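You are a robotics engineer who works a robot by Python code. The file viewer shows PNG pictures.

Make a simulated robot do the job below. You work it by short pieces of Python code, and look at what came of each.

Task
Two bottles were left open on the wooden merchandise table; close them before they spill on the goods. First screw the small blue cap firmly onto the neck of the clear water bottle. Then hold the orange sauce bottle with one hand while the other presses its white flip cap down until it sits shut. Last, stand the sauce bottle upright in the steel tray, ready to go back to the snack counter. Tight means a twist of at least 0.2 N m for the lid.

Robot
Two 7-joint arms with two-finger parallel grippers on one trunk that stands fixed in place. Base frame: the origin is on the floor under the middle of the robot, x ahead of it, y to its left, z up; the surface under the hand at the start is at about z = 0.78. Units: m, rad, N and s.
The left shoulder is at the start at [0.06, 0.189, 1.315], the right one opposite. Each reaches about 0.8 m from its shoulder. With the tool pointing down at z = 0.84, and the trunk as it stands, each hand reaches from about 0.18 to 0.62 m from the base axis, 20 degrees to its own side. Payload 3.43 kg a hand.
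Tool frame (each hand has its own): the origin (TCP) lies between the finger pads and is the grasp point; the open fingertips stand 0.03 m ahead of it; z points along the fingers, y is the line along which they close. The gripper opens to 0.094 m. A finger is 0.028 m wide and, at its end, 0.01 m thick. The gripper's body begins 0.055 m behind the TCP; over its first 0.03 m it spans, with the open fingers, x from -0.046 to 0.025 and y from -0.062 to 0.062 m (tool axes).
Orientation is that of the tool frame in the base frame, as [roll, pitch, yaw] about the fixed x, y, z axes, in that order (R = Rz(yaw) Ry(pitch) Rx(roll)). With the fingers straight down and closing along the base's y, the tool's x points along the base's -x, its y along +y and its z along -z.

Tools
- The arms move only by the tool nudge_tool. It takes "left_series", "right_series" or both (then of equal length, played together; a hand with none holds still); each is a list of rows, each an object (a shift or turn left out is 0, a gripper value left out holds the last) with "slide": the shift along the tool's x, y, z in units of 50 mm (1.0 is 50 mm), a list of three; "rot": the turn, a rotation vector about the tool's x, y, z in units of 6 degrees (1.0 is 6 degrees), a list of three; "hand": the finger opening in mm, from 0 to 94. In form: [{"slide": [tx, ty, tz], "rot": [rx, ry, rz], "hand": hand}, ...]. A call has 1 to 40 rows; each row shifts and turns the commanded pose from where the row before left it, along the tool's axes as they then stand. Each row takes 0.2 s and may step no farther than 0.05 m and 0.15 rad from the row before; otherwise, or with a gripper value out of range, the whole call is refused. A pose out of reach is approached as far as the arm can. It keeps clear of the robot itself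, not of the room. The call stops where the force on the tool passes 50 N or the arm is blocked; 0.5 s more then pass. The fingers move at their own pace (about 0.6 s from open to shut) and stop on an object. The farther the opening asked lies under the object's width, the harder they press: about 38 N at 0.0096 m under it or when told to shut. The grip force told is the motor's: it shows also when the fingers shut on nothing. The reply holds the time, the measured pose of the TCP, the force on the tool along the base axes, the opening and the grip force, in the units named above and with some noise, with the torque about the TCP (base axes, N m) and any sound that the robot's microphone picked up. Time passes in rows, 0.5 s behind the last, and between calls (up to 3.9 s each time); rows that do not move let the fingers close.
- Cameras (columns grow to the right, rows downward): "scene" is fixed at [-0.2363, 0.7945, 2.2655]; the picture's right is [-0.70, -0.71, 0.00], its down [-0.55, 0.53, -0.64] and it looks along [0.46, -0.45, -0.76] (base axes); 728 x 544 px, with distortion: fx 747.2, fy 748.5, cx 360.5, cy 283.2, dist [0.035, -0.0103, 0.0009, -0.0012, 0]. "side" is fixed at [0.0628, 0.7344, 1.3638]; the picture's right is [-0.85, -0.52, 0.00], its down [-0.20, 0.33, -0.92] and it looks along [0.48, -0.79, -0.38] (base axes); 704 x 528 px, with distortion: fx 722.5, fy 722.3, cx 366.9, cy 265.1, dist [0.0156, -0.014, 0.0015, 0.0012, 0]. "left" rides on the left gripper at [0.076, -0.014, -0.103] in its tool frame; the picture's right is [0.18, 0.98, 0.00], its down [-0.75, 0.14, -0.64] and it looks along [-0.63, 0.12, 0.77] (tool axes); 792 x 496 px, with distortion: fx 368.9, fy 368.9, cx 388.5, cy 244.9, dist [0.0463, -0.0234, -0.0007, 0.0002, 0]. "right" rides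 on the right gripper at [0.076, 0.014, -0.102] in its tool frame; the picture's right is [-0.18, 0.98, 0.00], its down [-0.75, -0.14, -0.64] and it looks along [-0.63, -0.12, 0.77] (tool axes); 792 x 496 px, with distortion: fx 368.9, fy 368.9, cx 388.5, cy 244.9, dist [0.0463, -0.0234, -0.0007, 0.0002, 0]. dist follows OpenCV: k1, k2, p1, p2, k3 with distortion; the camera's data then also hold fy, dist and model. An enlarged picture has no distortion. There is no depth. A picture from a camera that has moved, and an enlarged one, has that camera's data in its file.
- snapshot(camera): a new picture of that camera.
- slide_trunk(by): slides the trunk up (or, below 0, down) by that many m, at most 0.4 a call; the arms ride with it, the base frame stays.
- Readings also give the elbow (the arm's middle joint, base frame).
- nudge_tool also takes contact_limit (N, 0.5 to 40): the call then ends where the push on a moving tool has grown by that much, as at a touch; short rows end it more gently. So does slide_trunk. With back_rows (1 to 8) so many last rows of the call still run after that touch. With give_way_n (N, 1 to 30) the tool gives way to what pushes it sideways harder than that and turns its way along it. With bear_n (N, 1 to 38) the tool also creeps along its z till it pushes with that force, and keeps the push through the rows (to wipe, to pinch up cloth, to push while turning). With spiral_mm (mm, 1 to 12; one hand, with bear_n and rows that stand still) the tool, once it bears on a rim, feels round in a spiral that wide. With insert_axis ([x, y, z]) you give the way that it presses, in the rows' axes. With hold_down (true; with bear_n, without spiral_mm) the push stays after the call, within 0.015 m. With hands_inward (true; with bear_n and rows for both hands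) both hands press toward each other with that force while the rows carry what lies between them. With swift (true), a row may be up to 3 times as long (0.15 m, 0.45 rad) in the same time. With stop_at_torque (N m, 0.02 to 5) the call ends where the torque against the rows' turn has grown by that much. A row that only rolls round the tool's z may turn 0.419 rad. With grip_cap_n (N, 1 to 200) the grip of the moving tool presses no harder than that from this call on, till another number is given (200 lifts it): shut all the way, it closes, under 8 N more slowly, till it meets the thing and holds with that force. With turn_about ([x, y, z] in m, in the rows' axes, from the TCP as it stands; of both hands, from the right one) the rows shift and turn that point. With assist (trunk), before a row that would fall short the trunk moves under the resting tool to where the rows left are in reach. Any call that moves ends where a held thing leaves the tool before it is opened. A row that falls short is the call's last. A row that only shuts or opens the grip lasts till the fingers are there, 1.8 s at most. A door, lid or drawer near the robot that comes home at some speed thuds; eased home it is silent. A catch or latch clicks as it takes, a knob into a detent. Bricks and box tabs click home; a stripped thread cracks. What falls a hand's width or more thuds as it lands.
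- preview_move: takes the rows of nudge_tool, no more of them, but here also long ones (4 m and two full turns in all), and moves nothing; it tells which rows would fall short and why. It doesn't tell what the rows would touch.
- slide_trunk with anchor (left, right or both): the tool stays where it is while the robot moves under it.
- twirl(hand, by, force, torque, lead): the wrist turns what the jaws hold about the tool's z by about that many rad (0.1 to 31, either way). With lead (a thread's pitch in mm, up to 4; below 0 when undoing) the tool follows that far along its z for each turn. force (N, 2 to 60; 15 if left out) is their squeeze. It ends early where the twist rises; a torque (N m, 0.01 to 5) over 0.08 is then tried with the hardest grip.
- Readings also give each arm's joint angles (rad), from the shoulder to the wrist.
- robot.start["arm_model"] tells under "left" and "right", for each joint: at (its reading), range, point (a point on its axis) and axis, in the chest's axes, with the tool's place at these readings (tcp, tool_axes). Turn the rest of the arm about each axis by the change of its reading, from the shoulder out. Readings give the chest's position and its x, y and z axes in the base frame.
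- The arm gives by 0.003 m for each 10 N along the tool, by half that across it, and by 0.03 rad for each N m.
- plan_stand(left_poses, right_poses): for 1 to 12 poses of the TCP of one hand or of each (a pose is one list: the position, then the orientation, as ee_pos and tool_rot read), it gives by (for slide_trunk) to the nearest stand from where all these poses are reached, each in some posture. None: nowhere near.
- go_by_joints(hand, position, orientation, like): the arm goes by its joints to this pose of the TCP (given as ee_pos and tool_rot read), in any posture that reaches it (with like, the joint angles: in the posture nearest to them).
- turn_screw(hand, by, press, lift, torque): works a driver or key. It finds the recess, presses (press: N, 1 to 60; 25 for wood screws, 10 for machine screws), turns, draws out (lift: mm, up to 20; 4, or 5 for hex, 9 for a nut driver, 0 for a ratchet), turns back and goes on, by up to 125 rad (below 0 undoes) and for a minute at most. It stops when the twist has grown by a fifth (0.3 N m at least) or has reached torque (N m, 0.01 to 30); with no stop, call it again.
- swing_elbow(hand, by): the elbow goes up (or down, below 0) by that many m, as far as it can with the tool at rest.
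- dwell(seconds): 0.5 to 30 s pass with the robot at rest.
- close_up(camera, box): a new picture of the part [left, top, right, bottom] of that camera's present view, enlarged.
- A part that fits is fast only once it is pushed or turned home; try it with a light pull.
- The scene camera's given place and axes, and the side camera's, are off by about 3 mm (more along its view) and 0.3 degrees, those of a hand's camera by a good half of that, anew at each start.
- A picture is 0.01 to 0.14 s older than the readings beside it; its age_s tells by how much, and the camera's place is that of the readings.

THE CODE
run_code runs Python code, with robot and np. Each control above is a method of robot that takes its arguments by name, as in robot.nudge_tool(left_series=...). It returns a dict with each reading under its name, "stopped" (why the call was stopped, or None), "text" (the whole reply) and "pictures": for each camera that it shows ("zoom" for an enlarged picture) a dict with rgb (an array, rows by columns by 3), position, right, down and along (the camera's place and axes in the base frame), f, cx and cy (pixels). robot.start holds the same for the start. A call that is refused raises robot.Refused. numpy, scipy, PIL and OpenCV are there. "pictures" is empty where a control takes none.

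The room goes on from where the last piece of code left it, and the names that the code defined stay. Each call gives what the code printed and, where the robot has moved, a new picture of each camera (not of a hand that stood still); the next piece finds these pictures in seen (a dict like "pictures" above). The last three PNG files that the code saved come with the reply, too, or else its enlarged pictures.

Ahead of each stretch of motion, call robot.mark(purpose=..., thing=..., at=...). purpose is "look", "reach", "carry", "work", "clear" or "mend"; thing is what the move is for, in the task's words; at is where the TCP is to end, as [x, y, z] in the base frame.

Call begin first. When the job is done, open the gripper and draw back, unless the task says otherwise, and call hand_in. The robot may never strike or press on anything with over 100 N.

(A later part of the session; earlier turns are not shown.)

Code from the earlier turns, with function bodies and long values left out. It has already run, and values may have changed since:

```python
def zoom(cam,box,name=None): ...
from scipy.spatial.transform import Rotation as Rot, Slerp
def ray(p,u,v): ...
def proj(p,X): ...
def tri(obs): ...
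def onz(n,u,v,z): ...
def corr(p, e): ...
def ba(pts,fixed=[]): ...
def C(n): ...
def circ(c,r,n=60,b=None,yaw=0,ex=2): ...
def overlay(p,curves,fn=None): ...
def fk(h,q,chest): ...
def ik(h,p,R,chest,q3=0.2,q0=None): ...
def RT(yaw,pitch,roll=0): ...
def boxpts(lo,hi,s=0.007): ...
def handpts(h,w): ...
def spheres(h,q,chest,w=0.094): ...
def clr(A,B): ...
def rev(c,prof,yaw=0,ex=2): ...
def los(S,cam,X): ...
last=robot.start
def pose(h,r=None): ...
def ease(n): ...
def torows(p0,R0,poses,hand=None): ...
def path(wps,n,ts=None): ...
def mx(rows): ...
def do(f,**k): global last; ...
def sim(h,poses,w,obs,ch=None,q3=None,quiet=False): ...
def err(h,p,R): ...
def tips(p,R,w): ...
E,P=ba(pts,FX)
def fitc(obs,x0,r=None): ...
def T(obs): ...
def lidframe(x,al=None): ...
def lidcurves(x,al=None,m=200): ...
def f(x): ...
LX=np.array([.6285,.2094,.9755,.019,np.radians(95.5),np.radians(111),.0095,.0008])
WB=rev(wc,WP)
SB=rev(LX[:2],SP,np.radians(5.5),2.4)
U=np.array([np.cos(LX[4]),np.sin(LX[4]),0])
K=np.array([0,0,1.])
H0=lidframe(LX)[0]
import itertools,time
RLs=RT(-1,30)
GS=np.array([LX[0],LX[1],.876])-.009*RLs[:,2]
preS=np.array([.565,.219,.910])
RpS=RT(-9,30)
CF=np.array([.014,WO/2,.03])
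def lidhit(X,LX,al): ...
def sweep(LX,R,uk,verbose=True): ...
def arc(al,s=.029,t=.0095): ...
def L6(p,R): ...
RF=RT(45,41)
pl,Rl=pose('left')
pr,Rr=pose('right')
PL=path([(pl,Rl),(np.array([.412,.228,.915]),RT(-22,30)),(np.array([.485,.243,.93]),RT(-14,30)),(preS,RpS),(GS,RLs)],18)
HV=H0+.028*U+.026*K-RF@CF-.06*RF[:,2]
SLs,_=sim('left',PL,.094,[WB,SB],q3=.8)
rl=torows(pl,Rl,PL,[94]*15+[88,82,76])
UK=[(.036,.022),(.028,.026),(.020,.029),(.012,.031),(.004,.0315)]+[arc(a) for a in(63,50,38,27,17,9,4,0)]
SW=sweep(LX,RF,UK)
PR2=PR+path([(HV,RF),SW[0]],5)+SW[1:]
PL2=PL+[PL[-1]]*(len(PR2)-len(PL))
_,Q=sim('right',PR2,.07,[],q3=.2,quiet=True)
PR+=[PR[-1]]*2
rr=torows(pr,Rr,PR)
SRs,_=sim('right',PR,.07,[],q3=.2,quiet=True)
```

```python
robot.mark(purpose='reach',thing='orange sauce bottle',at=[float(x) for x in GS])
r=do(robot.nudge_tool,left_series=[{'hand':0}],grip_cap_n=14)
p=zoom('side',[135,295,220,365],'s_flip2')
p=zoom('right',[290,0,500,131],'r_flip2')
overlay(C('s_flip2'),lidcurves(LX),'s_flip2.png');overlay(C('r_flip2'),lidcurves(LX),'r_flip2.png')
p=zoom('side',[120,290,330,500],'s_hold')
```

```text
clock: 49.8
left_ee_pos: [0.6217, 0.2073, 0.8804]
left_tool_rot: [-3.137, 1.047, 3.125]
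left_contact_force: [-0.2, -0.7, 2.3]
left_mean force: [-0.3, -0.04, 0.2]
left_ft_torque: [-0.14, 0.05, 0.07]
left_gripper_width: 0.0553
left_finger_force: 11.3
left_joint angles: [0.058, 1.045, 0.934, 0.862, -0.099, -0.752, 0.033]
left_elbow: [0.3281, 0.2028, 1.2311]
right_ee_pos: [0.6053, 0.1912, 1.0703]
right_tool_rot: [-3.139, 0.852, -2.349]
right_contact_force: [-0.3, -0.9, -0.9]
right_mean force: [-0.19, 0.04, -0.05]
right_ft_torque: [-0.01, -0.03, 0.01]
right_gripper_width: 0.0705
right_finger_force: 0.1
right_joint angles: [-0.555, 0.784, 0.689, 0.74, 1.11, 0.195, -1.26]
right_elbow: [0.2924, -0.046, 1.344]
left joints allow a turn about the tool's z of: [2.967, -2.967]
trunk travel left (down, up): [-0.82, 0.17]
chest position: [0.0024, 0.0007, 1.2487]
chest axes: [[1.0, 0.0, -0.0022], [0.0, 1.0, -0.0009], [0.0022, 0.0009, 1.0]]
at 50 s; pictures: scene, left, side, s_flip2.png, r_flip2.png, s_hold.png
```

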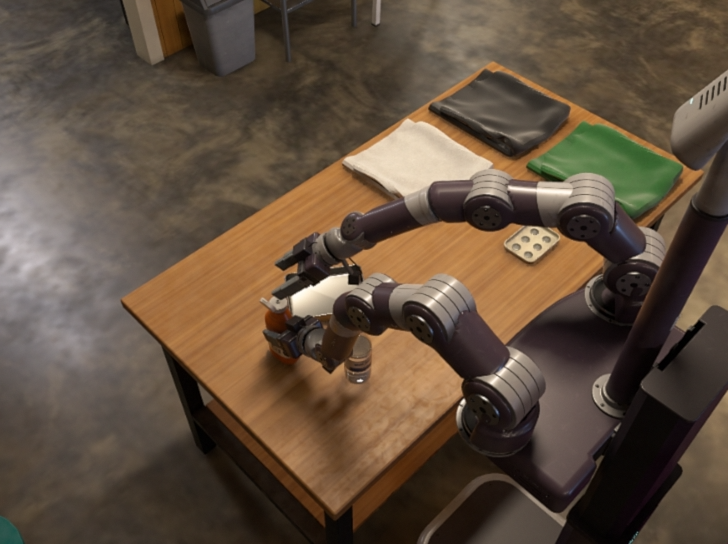

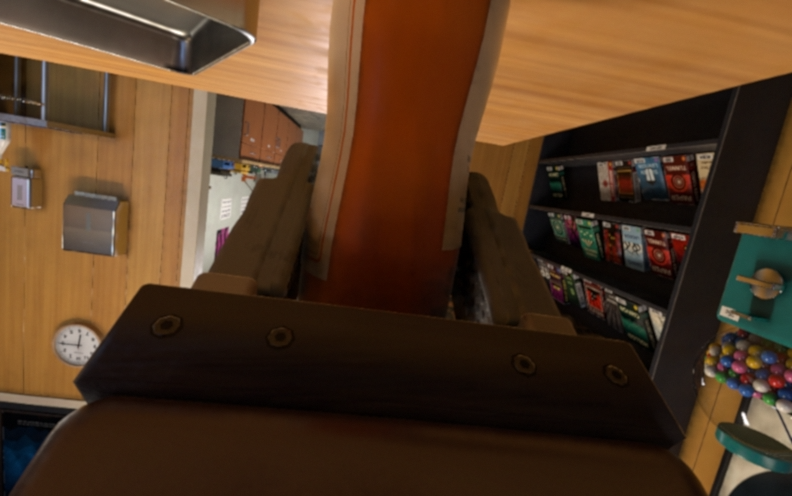

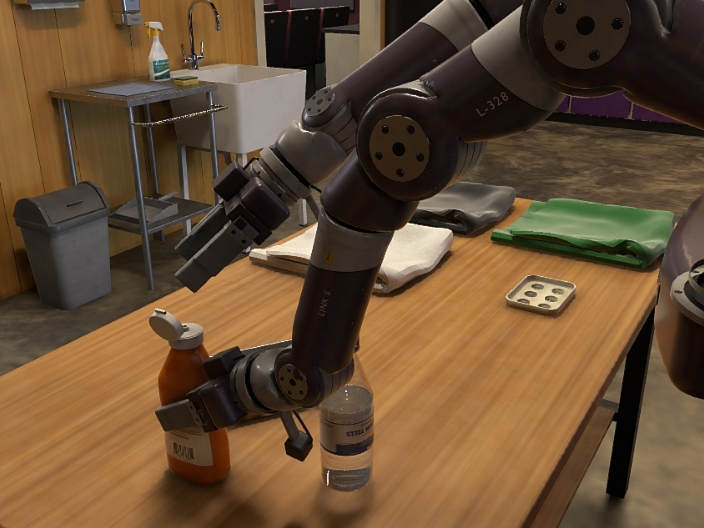

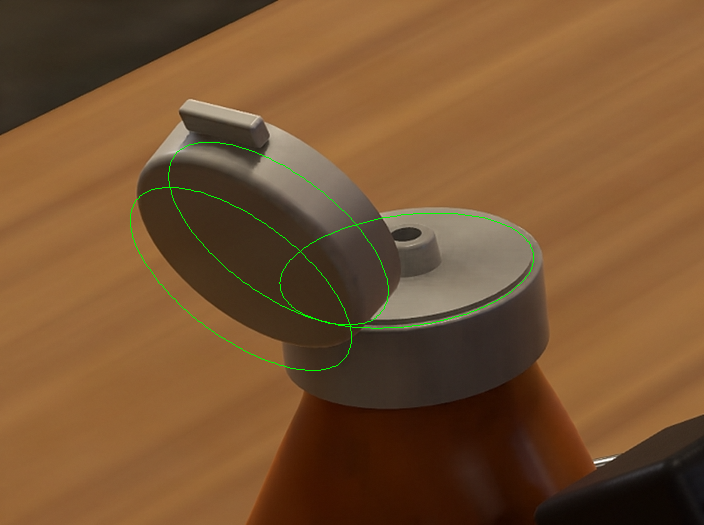

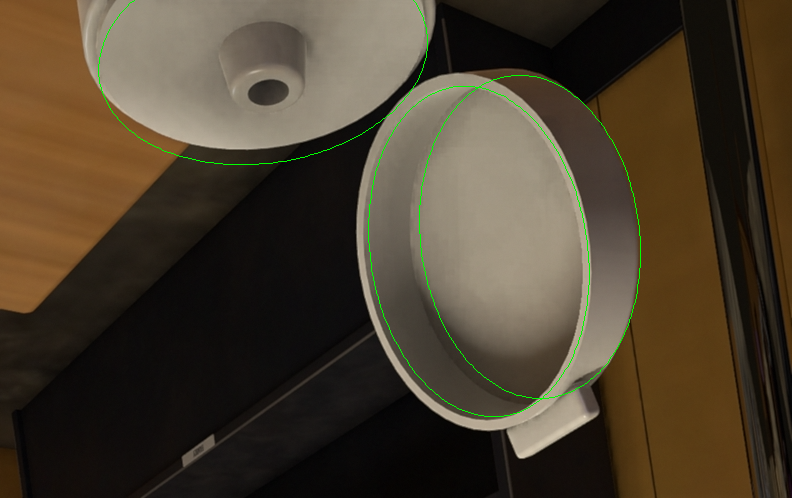

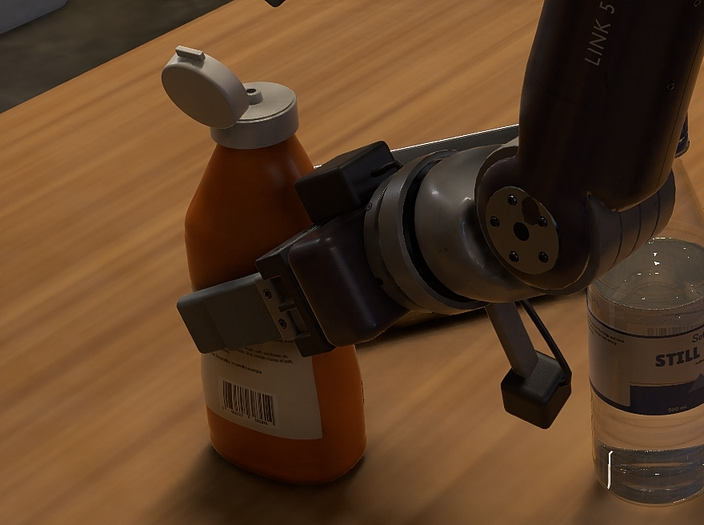

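```python
LX=np.array([.628,.2086,.9755,.020,np.radians(95),np.radians(108.5),.009,.0004])
H0=lidframe(LX)[0];U=np.array([np.cos(LX[4]),np.sin(LX[4]),0])
UK=[(.034,.023),(.027,.0265),(.020,.0295),(.012,.032),(.004,.033)]+[arc(a,.031,.009) for a in(63,50,38,27,17,10,5,2)]
SW=sweep(LX,RF,UK)
pr,Rr=pose('right')
PR=path([(pr,Rr),(SW[0][0]-.028*RF[:,2]+.003*U,RF),SW[0]],6)
F=handpts('right',.0705)
print([int(lidhit(F@R.T+p,LX,LX[5]).sum()) for p,R in PR])
robot.mark(purpose='reach',thing='white flip cap',at=[float(x) for x in SW[0][0]])
r=do(robot.nudge_tool,right_series=torows(pr,Rr,PR));err('right',*SW[0])
p=zoom('side',[110,260,260,372],'s_flip3')
```

```text
0.034 0.023 free 108
0.027 0.0265 free 108
0.02 0.0295 al 98 on finger [14. 35. 18.] on lid [39.  9.  7.]
0.012 0.032 al 86 on finger [14. 35. 19.] on lid [39.  9.  6.]
0.004 0.033 al 75 on finger [14. 35. 19.] on lid [39.  9.  6.]
-0.0061 0.0317 al 61 on finger [14. 35. 20.] on lid [39.  9.  6.]
-0.013 0.0295 al 50 on finger [14. 35. 30.] on lid [31.  9.  0.]
-0.0189 0.0262 al 38 on finger [14. 35. 30.] on lid [31.  9. -0.]
-0.0235 0.0221 al 27 on finger [14. 35. 30.] on lid [31.  9. -0.]
-0.027 0.0177 al 17 on finger [14. 35. 30.] on lid [31.  9. -0.]
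-0.029 0.0142 al 10 on finger [14. 35. 30.] on lid [31.  9. -0.]
-0.0301 0.0117 al 5 on finger [14. 35. 30.] on lid [31.  9. -0.]
-0.0307 0.0101 al 2 on finger [14. 35. 30.] on lid [31.  9.  0.]
[0, 0, 0, 0, 0, 0]
clock: 51.7
left_ee_pos: [0.6216, 0.2075, 0.8803]
left_tool_rot: [-3.134, 1.047, 3.132]
left_contact_force: [-1.7, 0.5, 1.2]
left_ft_torque: [0.04, -0.01, -0.03]
left_gripper_width: 0.0553
left_finger_force: 11.1
left_joint angles: [0.059, 1.045, 0.935, 0.862, -0.098, -0.752, 0.037]
left_elbow: [0.3281, 0.2028, 1.2311]
right_ee_pos: [0.6387, 0.2288, 1.0292]
right_tool_rot: [-3.138, 0.86, -2.358]
right_contact_force: [-0.2, -0.5, -0.1]
right_ft_torque: [-0.04, -0.02, 0.01]
right_gripper_width: 0.0705
right_finger_force: 0.0
right_joint angles: [-0.583, 1.264, 0.159, 0.735, 0.845, 0.199, -0.967]
right_elbow: [0.3233, -0.0167, 1.2852]
right joints allow a turn about the tool's z of: [4.014, -2.443]
trunk travel left (down, up): [-0.82, 0.17]
chest position: [0.0025, 0.0008, 1.2487]
chest axes: [[1.0, 0.0, -0.0023], [0.0, 1.0, -0.001], [0.0023, 0.001, 1.0]]
right err mm [0.2077 0.2709 0.4523] deg [ 0.0985 -0.2893 -0.2591]
at 52 s; pictures: scene, right, side, s_flip3.png
```

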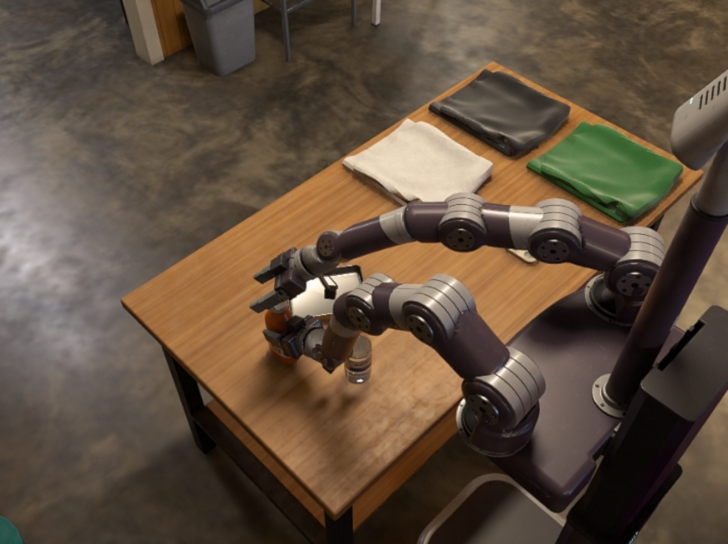

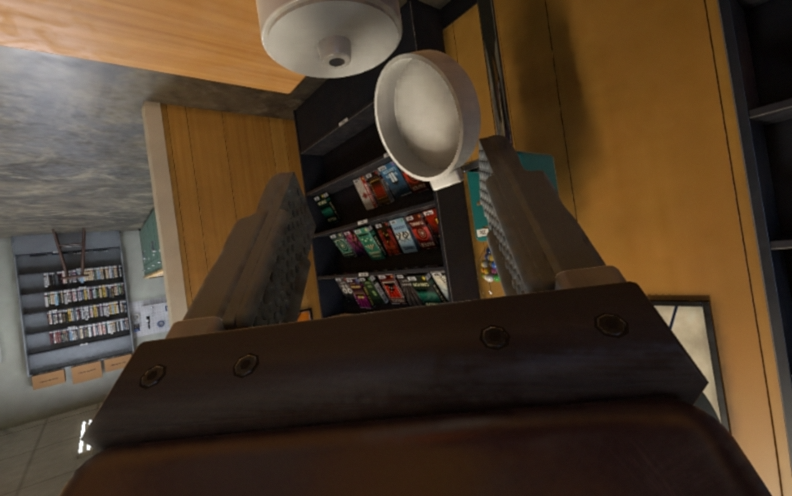

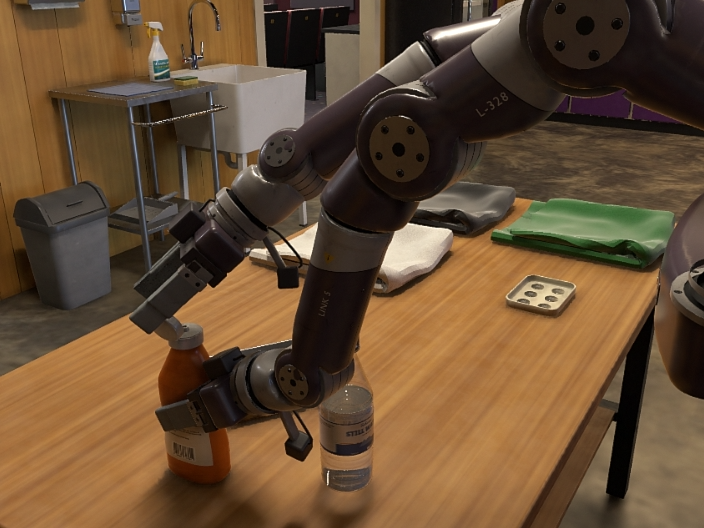

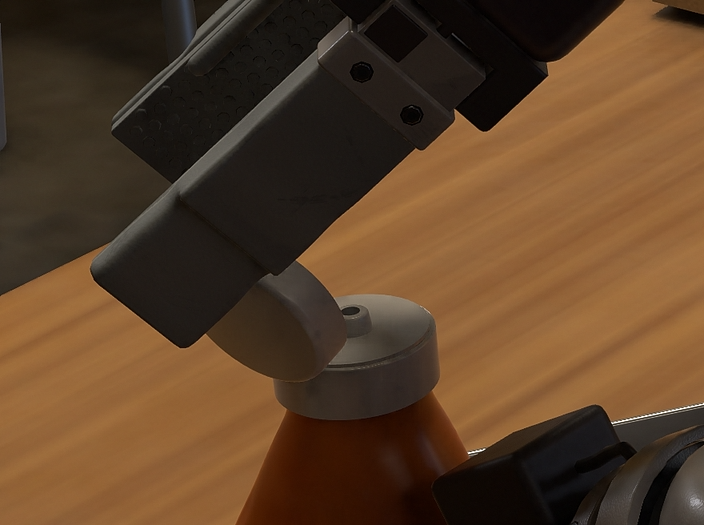

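```python
pr,Rr=pose('right')
PR=SW[1:]+[(SW[-1][0]-[0,0,d],RF) for d in(.0015,.003)]
robot.mark(purpose='work',thing='white flip cap',at=[float(x) for x in PR[-1][0]])
r=do(robot.nudge_tool,right_series=torows(pr,Rr,PR),contact_limit=9)
def corner():
    p,R=pose('right');D=p+R@CF-H0;print('corner u,k,v mm',np.array([D@U,D@K,D@np.cross(K,U)])*1000)
corner()
p=zoom('side',[145,300,230,365],'s_flip4')
p=zoom('right',[380,20,620,200],'r_flip4')
```

```text
clock: 55.6
left_ee_pos: [0.6216, 0.2075, 0.8803]
left_tool_rot: [-3.134, 1.047, 3.13]
left_contact_force: [-0.5, 0.8, -0.1]
left_ft_torque: [0.02, -0.05, -0.04]
left_gripper_width: 0.0553
left_finger_force: 11.3
left_joint angles: [0.059, 1.047, 0.934, 0.862, -0.099, -0.75, 0.037]
left_elbow: [0.3281, 0.2028, 1.2311]
right_ee_pos: [0.6443, 0.1639, 1.0139]
right_tool_rot: [3.127, 0.861, -2.37]
right_contact_force: [-1.1, 0.4, 2.4]
right_ft_torque: [0.04, 0.02, 0.01]
right_gripper_width: 0.0705
right_finger_force: 0.1
right_joint angles: [-0.473, 1.033, 0.628, 0.534, 1.154, 0.26, -1.34]
right_elbow: [0.3211, -0.0556, 1.282]
right joints allow a turn about the tool's z of: [4.887, -2.094]
trunk travel left (down, up): [-0.82, 0.17]
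chest position: [0.0023, 0.0005, 1.2488]
chest axes: [[1.0, 0.0, -0.0021], [0.0, 1.0, -0.0008], [0.0021, 0.0008, 1.0]]
heard: click
corner u,k,v mm [-30.524    8.5656  -0.2026]
at 56 s; pictures: scene, right, side, s_flip4.png, r_flip4.png
```

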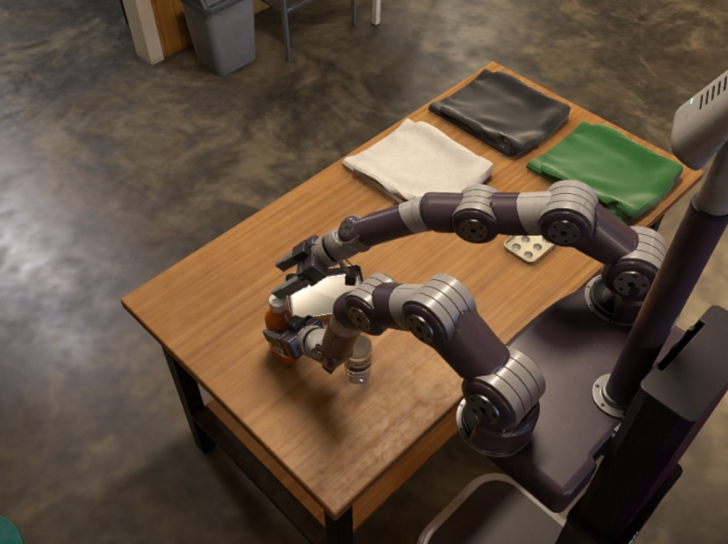

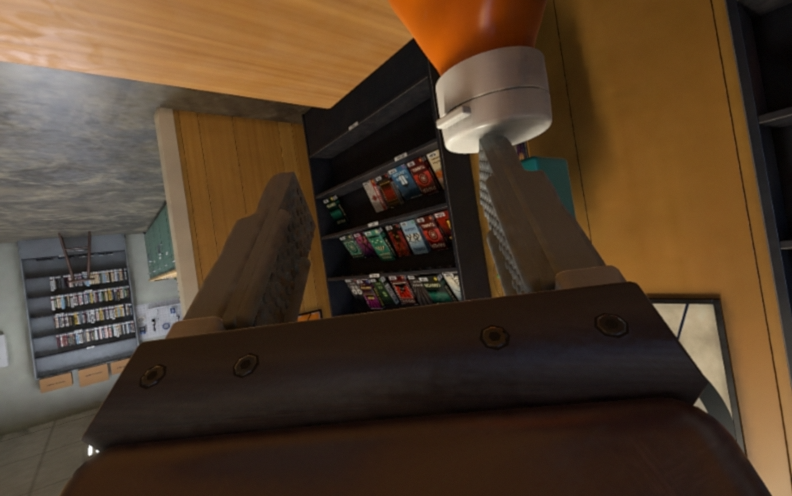

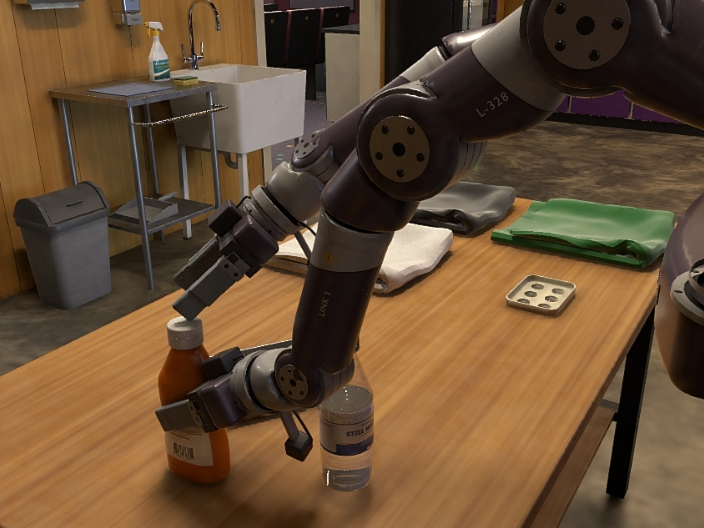

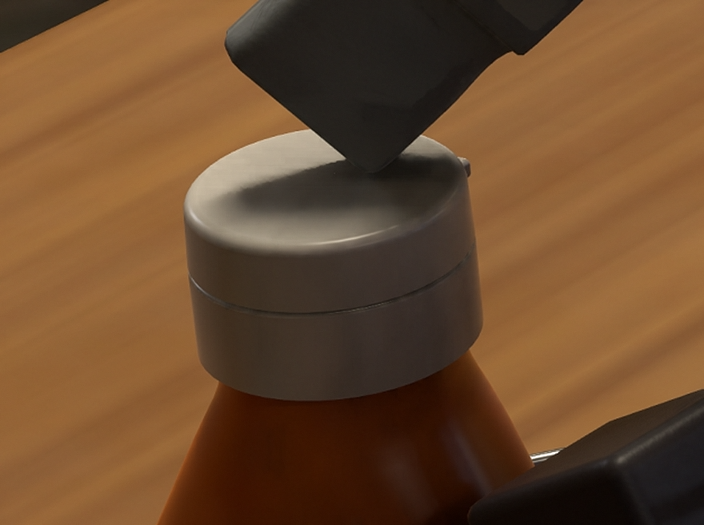

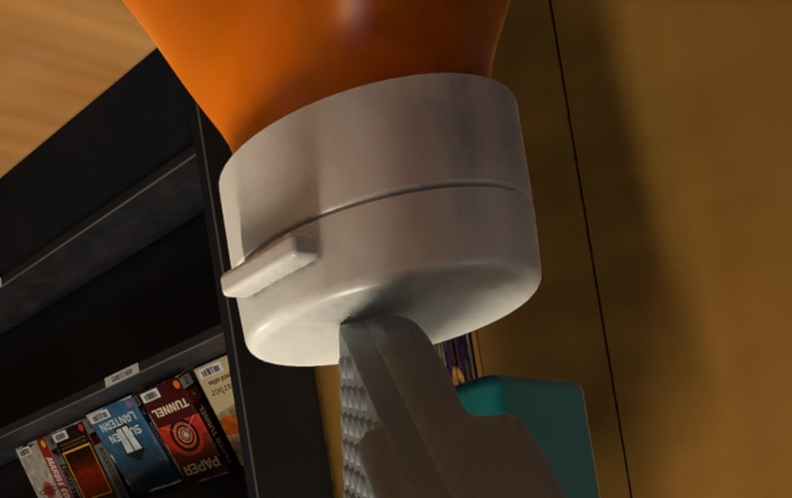

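```python
pr,Rr=pose('right')
PR=[(pr-[0,0,d],Rr) for d in(.0015,.003,.0045)]
robot.mark(purpose='work',thing='white flip cap',at=[float(x) for x in PR[-1][0]])
r=do(robot.nudge_tool,right_series=torows(pr,Rr,PR),contact_limit=14);corner()
p=zoom('right',[380,20,620,200],'r_flip5')
pr,Rr=pose('right')
AW=np.array([.47,-.17,1.08])
PRa=path([(pr,Rr),(pr+[-.004,-.010,.032],RT(44,43)),(np.array([.57,.02,1.08]),RT(28,60)),(AW,RT(5,78))],14)
SL=spheres('left',last['left_joint angles'],np.array(last['chest position'])+[.002,0,0],.055)
sim('right',PRa,.07,[SL,WB,SB]);
rr=torows(pr,Rr,PRa);print(mx(rr),robot.preview_move(right_series=rr)['text'])
```

```text
clock: 56.5
left_ee_pos: [0.6216, 0.2074, 0.8803]
left_tool_rot: [-3.134, 1.047, 3.13]
left_contact_force: [0.1, 0.0, 0.6]
left_ft_torque: [0.04, -0.03, -0.01]
left_gripper_width: 0.0553
left_finger_force: 10.5
left_joint angles: [0.059, 1.049, 0.932, 0.86, -0.099, -0.749, 0.037]
left_elbow: [0.33, 0.2032, 1.23]
right_ee_pos: [0.6462, 0.1644, 1.015]
right_tool_rot: [3.119, 0.867, -2.38]
right_contact_force: [-0.2, 0.2, 10.8]
right_ft_torque: [0.34, 0.23, 0.02]
right_gripper_width: 0.0705
right_finger_force: 0.0
right_joint angles: [-0.471, 1.047, 0.628, 0.517, 1.162, 0.265, -1.342]
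right_elbow: [0.3174, -0.0555, 1.2796]
right joints allow a turn about the tool's z of: [4.887, -2.094]
trunk travel left (down, up): [-0.82, 0.17]
chest position: [0.0018, -0.0001, 1.2474]
chest axes: [[1.0, 0.0, -0.0016], [0.0, 1.0, -0.0006], [0.0016, 0.0006, 1.0]]
corner u,k,v mm [-29.9123   9.9296  -2.3215]
0 [0.646 0.163 1.022] [-0.47  1.02  0.63  0.53  1.1   0.27 -1.27] 0.0 [0.052, 0.063, 0.018]
1 [0.644 0.158 1.041] [-0.47  0.96  0.63  0.59  0.96  0.27 -1.15] 0.0 [0.065, 0.078, 0.035]
2 [0.638 0.146 1.053] [-0.47  0.89  0.63  0.67  0.82  0.28 -1.01] 0.0 [0.072, 0.094, 0.046]
3 [0.627 0.123 1.064] [-0.45  0.78  0.63  0.81  0.68  0.26 -0.86] 0.0 [0.077, 0.11, 0.064]
4 [0.608 0.089 1.073] [-0.43  0.67  0.63  0.98  0.51  0.25 -0.66] 0.0 [0.089, 0.121, 0.095]
5 [0.586 0.049 1.079] [-0.4   0.55  0.63  1.15  0.33  0.25 -0.45] 0.0 [0.109, 0.114, 0.128]
6 [0.564 0.009 1.08 ] [-0.36  0.47  0.63  1.28  0.2   0.27 -0.29] 0.0 [0.132, 0.116, 0.163]
7 [ 0.545 -0.028  1.08 ] [-0.31  0.41  0.63  1.38  0.12  0.29 -0.18] 0.0 [0.161, 0.131, 0.2]
8 [ 0.525 -0.064  1.08 ] [-0.26  0.35  0.63  1.47  0.07  0.32 -0.12] 0.0 [0.19, 0.154, 0.237]
9 [ 0.508 -0.098  1.08 ] [-0.2   0.31  0.63  1.54  0.04  0.35 -0.08] 0.0 [0.211, 0.18, 0.272]
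10 [ 0.493 -0.127  1.08 ] [-0.14  0.27  0.63  1.59  0.03  0.37 -0.06] 0.0 [0.23, 0.205, 0.304]
11 [ 0.481 -0.15   1.08 ] [-0.09  0.25  0.63  1.63  0.02  0.4  -0.06] 0.0 [0.232, 0.226, 0.329]
12 [ 0.473 -0.165  1.08 ] [-0.06  0.24  0.63  1.65  0.02  0.41 -0.06] 0.0 [0.232, 0.239, 0.345]
13 [ 0.47 -0.17  1.08] [-0.04  0.23  0.63  1.66  0.02  0.41 -0.06] 0.0 [0.232, 0.245, 0.351]
(np.float64(0.0466), np.float64(0.12)) every row is in reach
at 57 s; pictures: scene, side, r_flip5.png
```

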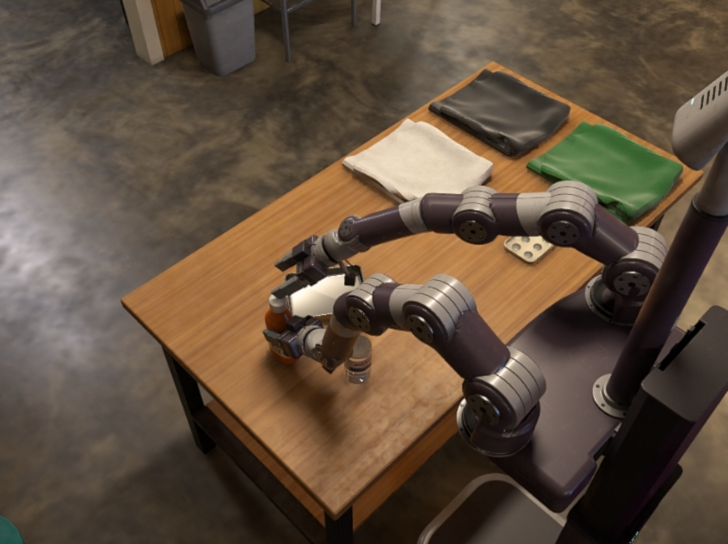

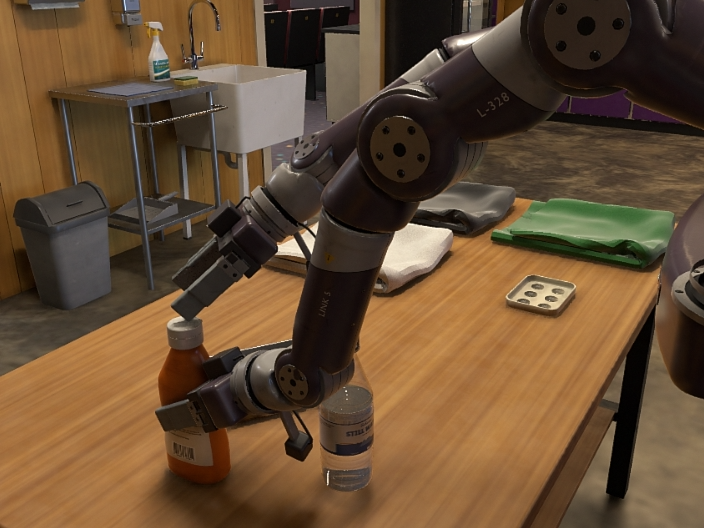

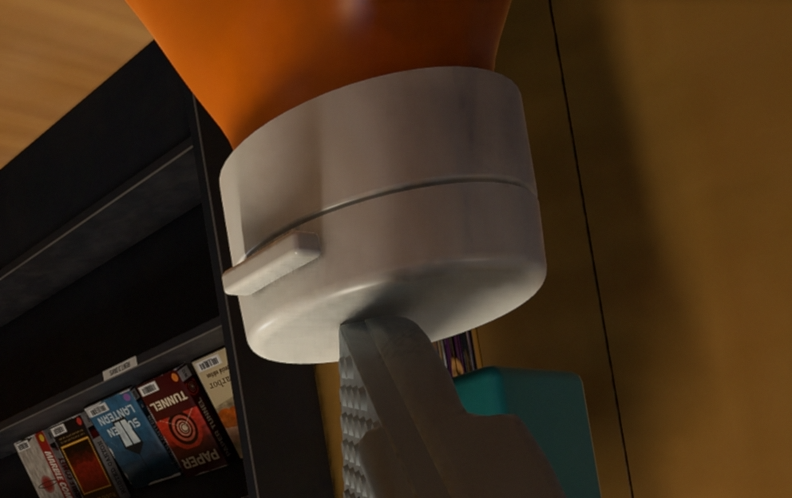

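```python
AW=np.array([.48,-.14,1.08])
PRa=path([(pr,Rr),(pr+[-.003,-.006,.034],RT(44,43)),(np.array([.57,.03,1.08]),RT(32,58)),(AW,RT(20,72))],14)
rr=torows(pr,Rr,PRa)
robot.mark(purpose='clear',thing='white flip cap',at=[float(x) for x in AW])
r=do(robot.nudge_tool,right_series=rr)
p=zoom('side',[145,300,230,365],'s_flip6')
# plan the carry
pl,Rl=pose('left');Bc=np.array([LX[0],LX[1],.781])
def held(xy,z,turn):
    Q=Rot.from_rotvec([0,0,np.radians(turn)]).as_matrix()
    return np.array([*xy,z])+Q@(pl-Bc),Q@Rl
TC=np.array([.681,.0235]);TG=TC+[-.002,.006]
PLc=path([(pl,Rl),held(Bc[:2]+[.003,0],.835,-3),held([.652,.15],.865,-24),held([.674,.06],.855,-45),held(TG,.80,-52)],18)
sim('left',PLc+[held(TG,.782,-52)],.055,[WB],q3=.5)
tray=np.array([P['t1'],P['t3'],P['t2'],P['t1']+P['t2']-P['t3'],P['t1']]);TR=np.concatenate([np.linspace(a,b,40) for a,b in zip(tray[:-1],tray[1:])]);TR[:,2]=.813;TR=np.c_[TR,np.zeros(len(TR))]
def bot(p,R): X=(SB[:,:3]-pl)@Rl@R.T+p;return np.c_[X,np.zeros(len(X))]
print([float(round(clr(bot(*x),TR),3)) for x in PLc])
print(robot.preview_move(left_series=torows(pl,Rl,PLc+[held(TG,.778,-52)]))['text'])
```

```text
clock: 60.0
left_ee_pos: [0.6218, 0.2074, 0.8803]
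left_tool_rot: [-3.139, 1.049, 3.126]
left_contact_force: [-1.3, 1.6, 0.8]
left_ft_torque: [0.03, -0.05, 0.03]
left_gripper_width: 0.0552
left_finger_force: 11.5
left_joint angles: [0.059, 1.049, 0.934, 0.86, -0.098, -0.75, 0.033]
left_elbow: [0.33, 0.2032, 1.23]
right_ee_pos: [0.4798, -0.1414, 1.0793]
right_tool_rot: [-3.123, 0.308, -2.776]
right_contact_force: [0.6, -1.0, 0.9]
right_ft_torque: [0.04, 0.0, 0.02]
right_gripper_width: 0.0705
right_finger_force: 0.1
right_joint angles: [-0.082, 0.389, 0.34, 1.878, 0.281, 0.239, -0.541]
right_elbow: [0.2535, -0.1742, 1.49]
right joints allow a turn about the tool's z of: [3.665, -2.443]
trunk travel left (down, up): [-0.82, 0.17]
chest position: [0.0022, -0.0004, 1.2473]
chest axes: [[1.0, 0.0, -0.0019], [0.0, 1.0, -0.0004], [0.0019, 0.0004, 1.0]]
0 [0.622 0.207 0.884] [ 0.06  1.21  0.5   1.26 -0.09 -0.88  0.02] 0.0 [0.016]
1 [0.622 0.208 0.894] [ 0.06  1.18  0.5   1.29 -0.09 -0.87  0.02] 0.0 [0.017]
2 [0.623 0.208 0.91 ] [ 0.07  1.13  0.5   1.33 -0.11 -0.87  0.03] 0.0 [0.018]
3 [0.624 0.208 0.926] [ 0.08  1.08  0.5   1.37 -0.15 -0.86  0.04] 0.0 [0.022]
4 [0.626 0.207 0.939] [ 0.09  1.04  0.5   1.39 -0.21 -0.84  0.05] 0.0 [0.027]
5 [0.63  0.197 0.95 ] [ 0.1   1.02  0.5   1.39 -0.32 -0.82  0.09] 0.0 [0.032]
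6 [0.637 0.179 0.959] [ 0.1   1.    0.5   1.35 -0.47 -0.78  0.15] 0.0 [0.036]
7 [0.644 0.158 0.964] [ 0.09  1.01  0.5   1.29 -0.65 -0.76  0.24] 0.0 [0.039]
8 [0.65  0.138 0.964] [ 0.08  1.03  0.5   1.22 -0.79 -0.74  0.32] 0.0 [0.04]
9 [0.656 0.116 0.963] [ 0.06  1.06  0.5   1.13 -0.93 -0.73  0.42] 0.0 [0.041]
10 [0.662 0.094 0.96 ] [ 0.04  1.1   0.5   1.03 -1.06 -0.72  0.52] 0.0 [0.043]
11 [0.666 0.075 0.957] [ 0.02  1.14  0.5   0.94 -1.18 -0.72  0.61] 0.0 [0.047]
12 [0.669 0.061 0.953] [ 0.    1.18  0.5   0.85 -1.27 -0.73  0.69] 0.0 [0.051]
13 [0.671 0.05  0.941] [-0.01  1.24  0.5   0.75 -1.34 -0.73  0.75] 0.0 [0.054]
14 [0.673 0.043 0.925] [-0.01  1.32  0.5   0.63 -1.4  -0.74  0.81] 0.0 [0.057]
15 [0.674 0.038 0.912] [-0.02  1.39  0.5   0.52 -1.46 -0.75  0.87] 0.0 [0.05]
16 [0.674 0.035 0.902] [-0.02  1.45  0.5   0.44 -1.5  -0.75  0.92] 0.0 [0.043]
17 [0.674 0.034 0.899] [-0.02  1.47  0.5   0.4  -1.52 -0.75  0.93] 0.0 [0.04]
18 [0.674 0.034 0.881] [-0.02  1.58  0.5   0.23 -1.58 -0.75  1.03] 0.0 [0.024]
[0.05, 0.05, 0.05, 0.051, 0.054, 0.051, 0.048, 0.052, 0.052, 0.05, 0.048, 0.045, 0.041, 0.032, 0.024, 0.024, 0.026, 0.026]
every row is in reach
at 60 s; pictures: scene, right, side, s_flip6.png
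```

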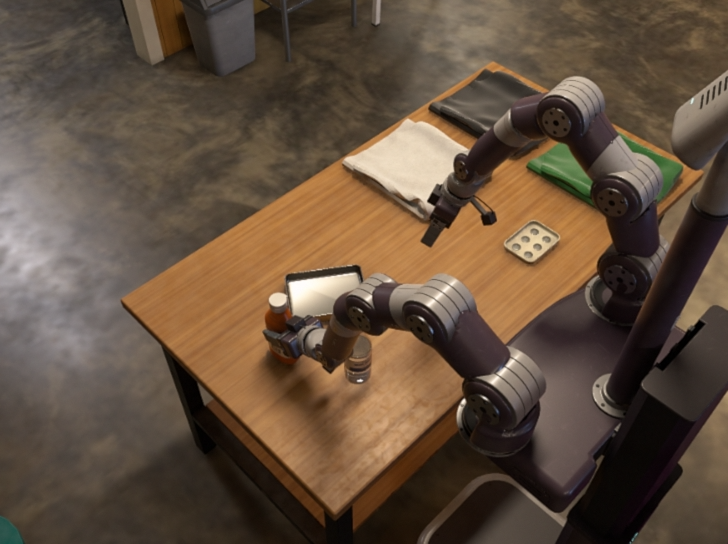

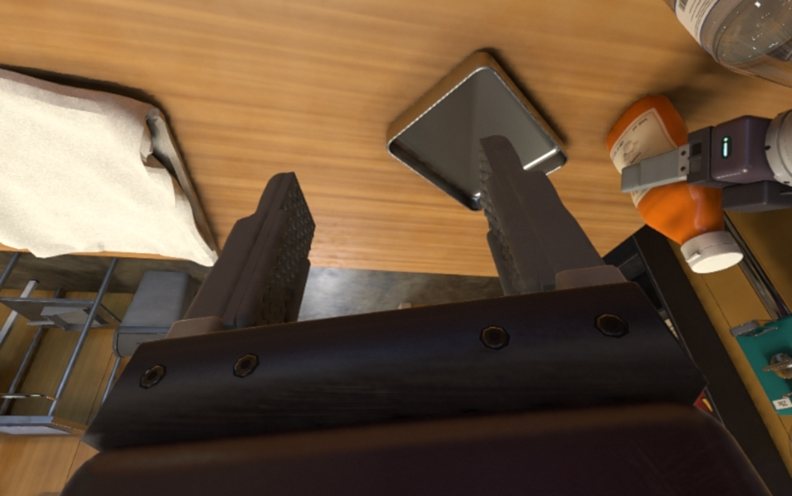

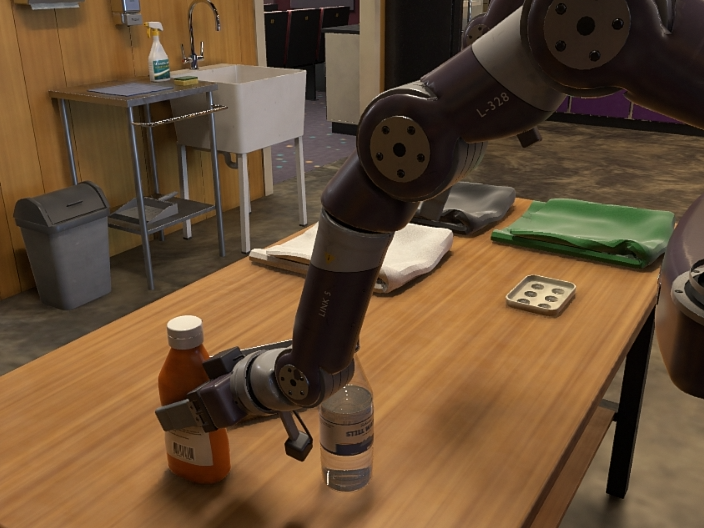

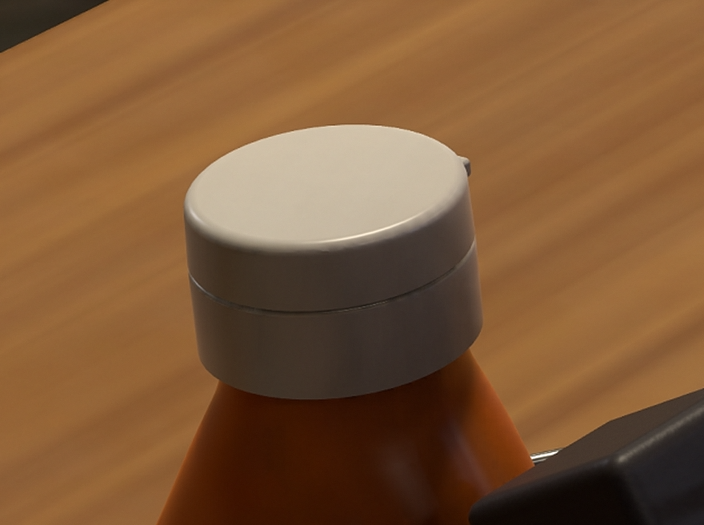

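```python
ch=np.array(last['chest position'])+[.002,0,0]
a1=np.array([np.cos(np.radians(57)),np.sin(np.radians(57))]);a2=np.array([a1[1],-a1[0]])
for s1,s2,turn in itertools.product((0,.015,.03),(-.004,-.008),(-42,-47,-52)):
    g=TC+s1*a1+s2*a2;p,R=held(g,.782,turn);o=[]
    for q3 in(.1,.35,.55):
        q,e=ik('left',p,R,ch,q3,[0,1.4,q3,.6,-1.3,-.75,.8]);S=spheres('left',q,ch,.055);o.append(float(round(clr(S,WB),3)))
    print(s1,s2,turn,g.round(3),'reach',np.linalg.norm(p-.205*R[:,2]-ch-[.0587,.1882,0]).round(3),o,'tray',clr(bot(p,R),TR).round(3),clr(S,TR).round(3))
p=zoom('right',[370,35,590,225],'r_tray2')
overlay(C('r_tray2'),[tray,circ([*TC,.782],.002)],'r_tray2.png');
```

```text
0 -0.004 -42 [0.678 0.026] reach 0.549 [0.014, 0.012, 0.009] tray 0.027 0.068
0 -0.004 -47 [0.678 0.026] reach 0.558 [0.023, 0.021, 0.017] tray 0.027 0.067
0 -0.004 -52 [0.678 0.026] reach 0.568 [0.032, 0.027, 0.019] tray 0.027 0.065
0 -0.008 -42 [0.674 0.028] reach 0.545 [0.013, 0.011, 0.008] tray 0.023 0.068
0 -0.008 -47 [0.674 0.028] reach 0.555 [0.023, 0.02, 0.017] tray 0.023 0.068
0 -0.008 -52 [0.674 0.028] reach 0.565 [0.032, 0.028, 0.022] tray 0.023 0.066
0.015 -0.004 -42 [0.686 0.038] reach 0.555 [0.022, 0.02, 0.017] tray 0.027 0.062
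0.015 -0.004 -47 [0.686 0.038] reach 0.565 [0.032, 0.029, 0.022] tray 0.027 0.063
0.015 -0.004 -52 [0.686 0.038] reach 0.575 [0.039, 0.033, 0.023] tray 0.027 0.065
0.015 -0.008 -42 [0.682 0.04 ] reach 0.552 [0.022, 0.02, 0.017] tray 0.023 0.062
0.015 -0.008 -47 [0.682 0.04 ] reach 0.562 [0.032, 0.029, 0.024] tray 0.023 0.063
0.015 -0.008 -52 [0.682 0.04 ] reach 0.572 [0.04, 0.035, 0.025] tray 0.023 0.065
0.03 -0.004 -42 [0.694 0.051] reach 0.562 [0.032, 0.029, 0.023] tray 0.027 0.052
0.03 -0.004 -47 [0.694 0.051] reach 0.572 [0.04, 0.035, 0.025] tray 0.027 0.053
0.03 -0.004 -52 [0.694 0.051] reach 0.583 [0.044, 0.032, 0.032] tray 0.027 0.054
0.03 -0.008 -42 [0.691 0.053] reach 0.559 [0.032, 0.029, 0.025] tray 0.023 0.052
0.03 -0.008 -47 [0.691 0.053] reach 0.569 [0.04, 0.036, 0.029] tray 0.023 0.053
0.03 -0.008 -52 [0.691 0.053] reach 0.58 [0.047, 0.037, 0.032] tray 0.023 0.054
at 60 s; pictures: r_tray2.png
```

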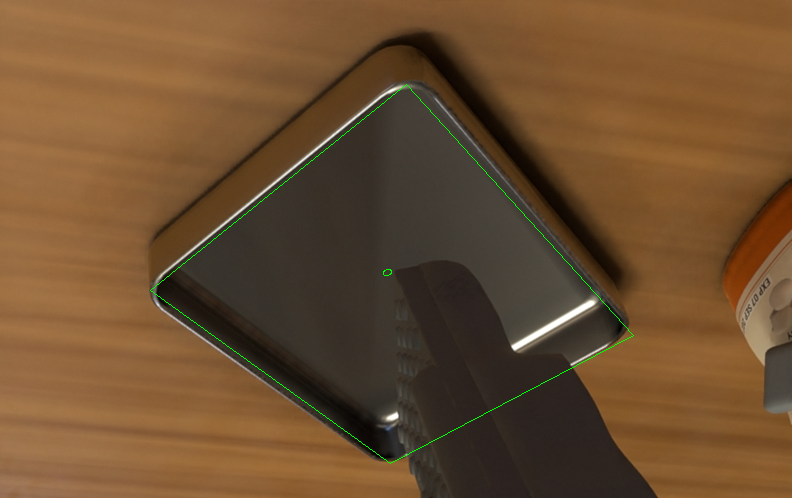

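```python
TG=TC+.02*a1-.006*a2;TN=-46
PLc=[(pl,Rl)]+path([(pl,Rl),held(Bc[:2]+[.004,.002],.830,-4),held([.655,.155],.855,-23),held([.682,.07],.848,-41),held(TG,.795,TN)],17)
rl=torows(pl,Rl,PLc,0);rl[0]={'hand':0}
Ss,_=sim('left',PLc,.055,[],q3=.6,quiet=True);print([float(round(clr(S,WB),3)) for S in Ss],[float(round(clr(bot(*x),TR),3)) for x in PLc])
t=robot.preview_move(left_series=rl)['text'];print(t)
if 'every row' in t:
    robot.mark(purpose='carry',thing='orange sauce bottle',at=[float(x) for x in held(TG,.782,TN)[0]])
    r=do(robot.nudge_tool,left_series=rl,grip_cap_n=26);err('left',*PLc[-1])
    p=zoom('side',[150,240,400,440],'s_car')
    p=zoom('right',[370,35,700,300],'r_car')
```

```text
[0.016, 0.017, 0.019, 0.022, 0.027, 0.033, 0.036, 0.038, 0.04, 0.04, 0.042, 0.046, 0.05, 0.053, 0.056, 0.044, 0.037, 0.034] [0.05, 0.051, 0.051, 0.051, 0.052, 0.052, 0.045, 0.04, 0.042, 0.041, 0.04, 0.038, 0.036, 0.03, 0.022, 0.022, 0.024, 0.025]
every row is in reach
clock: 64.7
left_ee_pos: [0.6803, 0.0495, 0.8939]
left_tool_rot: [-3.133, 1.042, 2.335]
left_contact_force: [0.3, -0.3, -6.5]
left_ft_torque: [0.02, -0.02, 0.0]
left_gripper_width: 0.0551
left_finger_force: 22.6
left_joint angles: [-0.023, 1.473, 0.342, 0.663, -1.307, -0.695, 0.761]
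left_elbow: [0.3657, 0.1813, 1.1918]
right_ee_pos: [0.4803, -0.1407, 1.078]
right_tool_rot: [-3.123, 0.308, -2.778]
right_contact_force: [-0.8, 0.3, -0.7]
right_ft_torque: [0.02, -0.01, 0.05]
right_gripper_width: 0.0705
right_finger_force: 0.1
right_joint angles: [-0.084, 0.387, 0.34, 1.88, 0.279, 0.239, -0.539]
right_elbow: [0.2504, -0.1728, 1.4958]
left joints allow a turn about the tool's z of: [4.014, -2.269]
trunk travel left (down, up): [-0.82, 0.17]
chest position: [0.0048, 0.0001, 1.2472]
chest axes: [[1.0, 0.0, -0.0031], [0.0, 1.0, 0.0], [0.0031, 0.0, 1.0]]
left err mm [-1.3907  2.3324 -0.4   ] deg [0.1726 0.401  0.3816]
at 65 s; pictures: scene, left, side, s_car.png, r_car.png
```

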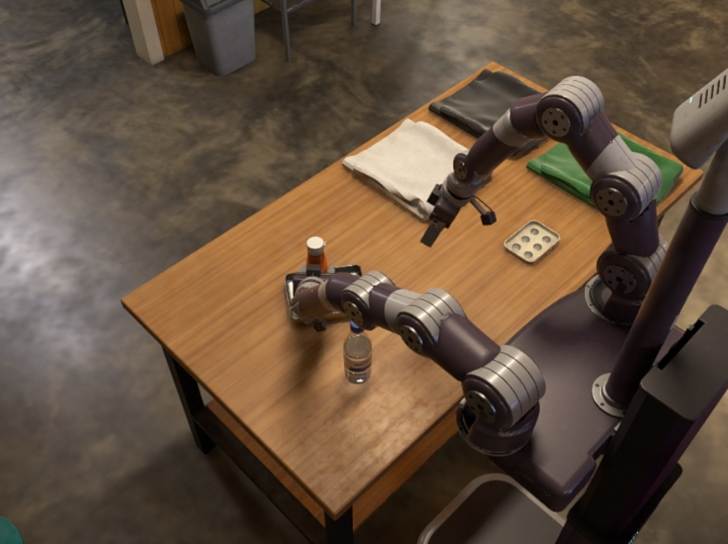

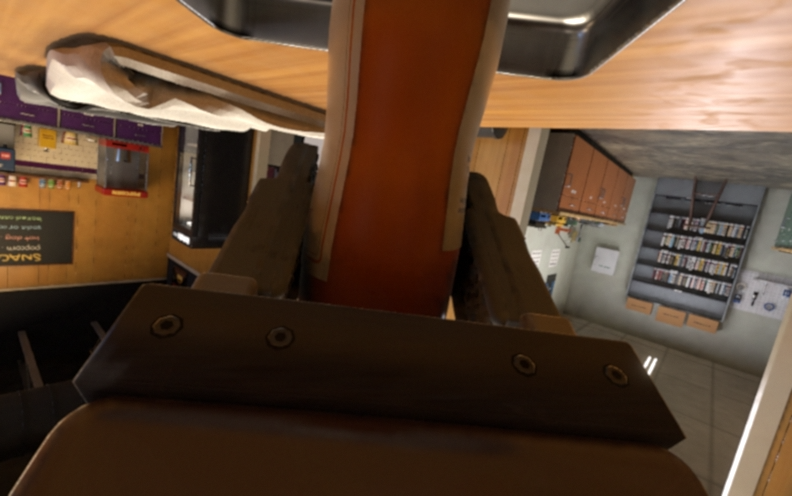

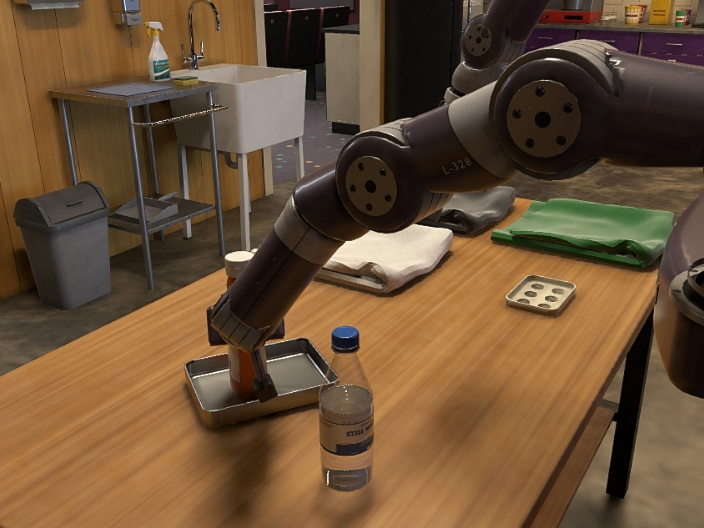

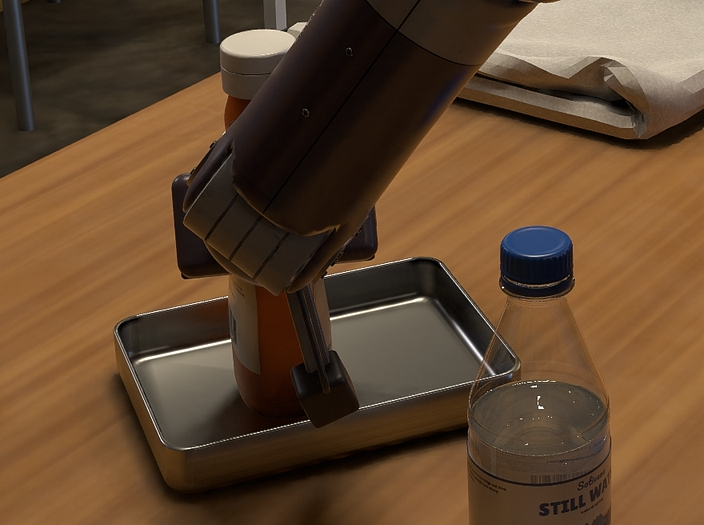

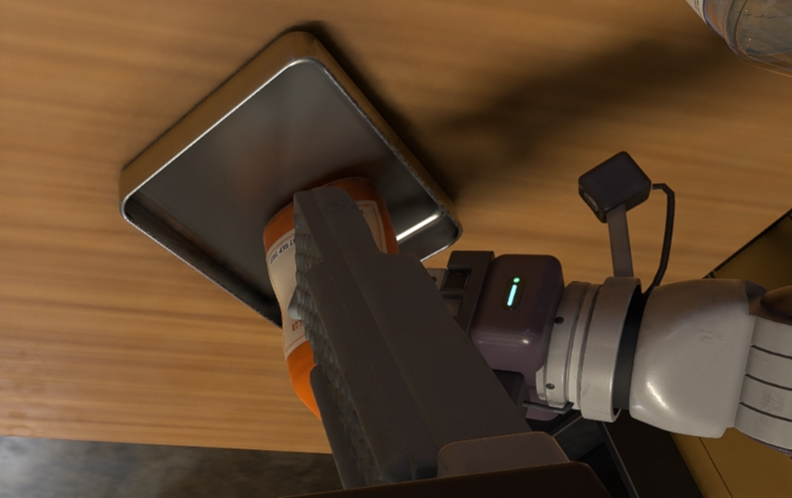

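```python
p0,R0=pose('left')
PD=[(p0-[0,0,d],R0) for d in(.003,.006,.0085,.0105,.012,.0135,.015,.0165,.018)]
robot.mark(purpose='carry',thing='orange sauce bottle',at=[float(x) for x in p0-[0,0,.0125]])
r=do(robot.nudge_tool,left_series=torows(p0,R0,PD),contact_limit=6)
p=zoom('side',[150,240,400,440],'s_car2')
```

```text
clock: 66.7
left_ee_pos: [0.6805, 0.0478, 0.8843]
left_tool_rot: [-3.135, 1.047, 2.329]
left_contact_force: [0.3, 1.7, -3.3]
left_ft_torque: [0.01, -0.06, 0.01]
left_gripper_width: 0.0551
left_finger_force: 22.7
left_joint angles: [-0.023, 1.524, 0.319, 0.632, -1.307, -0.698, 0.763]
left_elbow: [0.3614, 0.184, 1.1786]
right_ee_pos: [0.4802, -0.1407, 1.078]
right_tool_rot: [-3.123, 0.308, -2.778]
right_contact_force: [0.1, 0.6, -0.4]
right_ft_torque: [0.01, -0.04, 0.02]
right_gripper_width: 0.0705
right_finger_force: 0.1
right_joint angles: [-0.084, 0.389, 0.34, 1.878, 0.279, 0.239, -0.539]
right_elbow: [0.2526, -0.1736, 1.4916]
left joints allow a turn about the tool's z of: [4.014, -2.269]
trunk travel left (down, up): [-0.82, 0.17]
chest position: [0.0043, 0.0001, 1.2471]
chest axes: [[1.0, 0.0, -0.0026], [0.0, 1.0, -0.0001], [0.0026, 0.0001, 1.0]]
stopped in row 8 (left hand): the force on the tool changed by as much as was asked; the commanded pose now lies on the row's line, as far along as the tool got
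at 67 s; pictures: scene, left, side, s_car2.png
```

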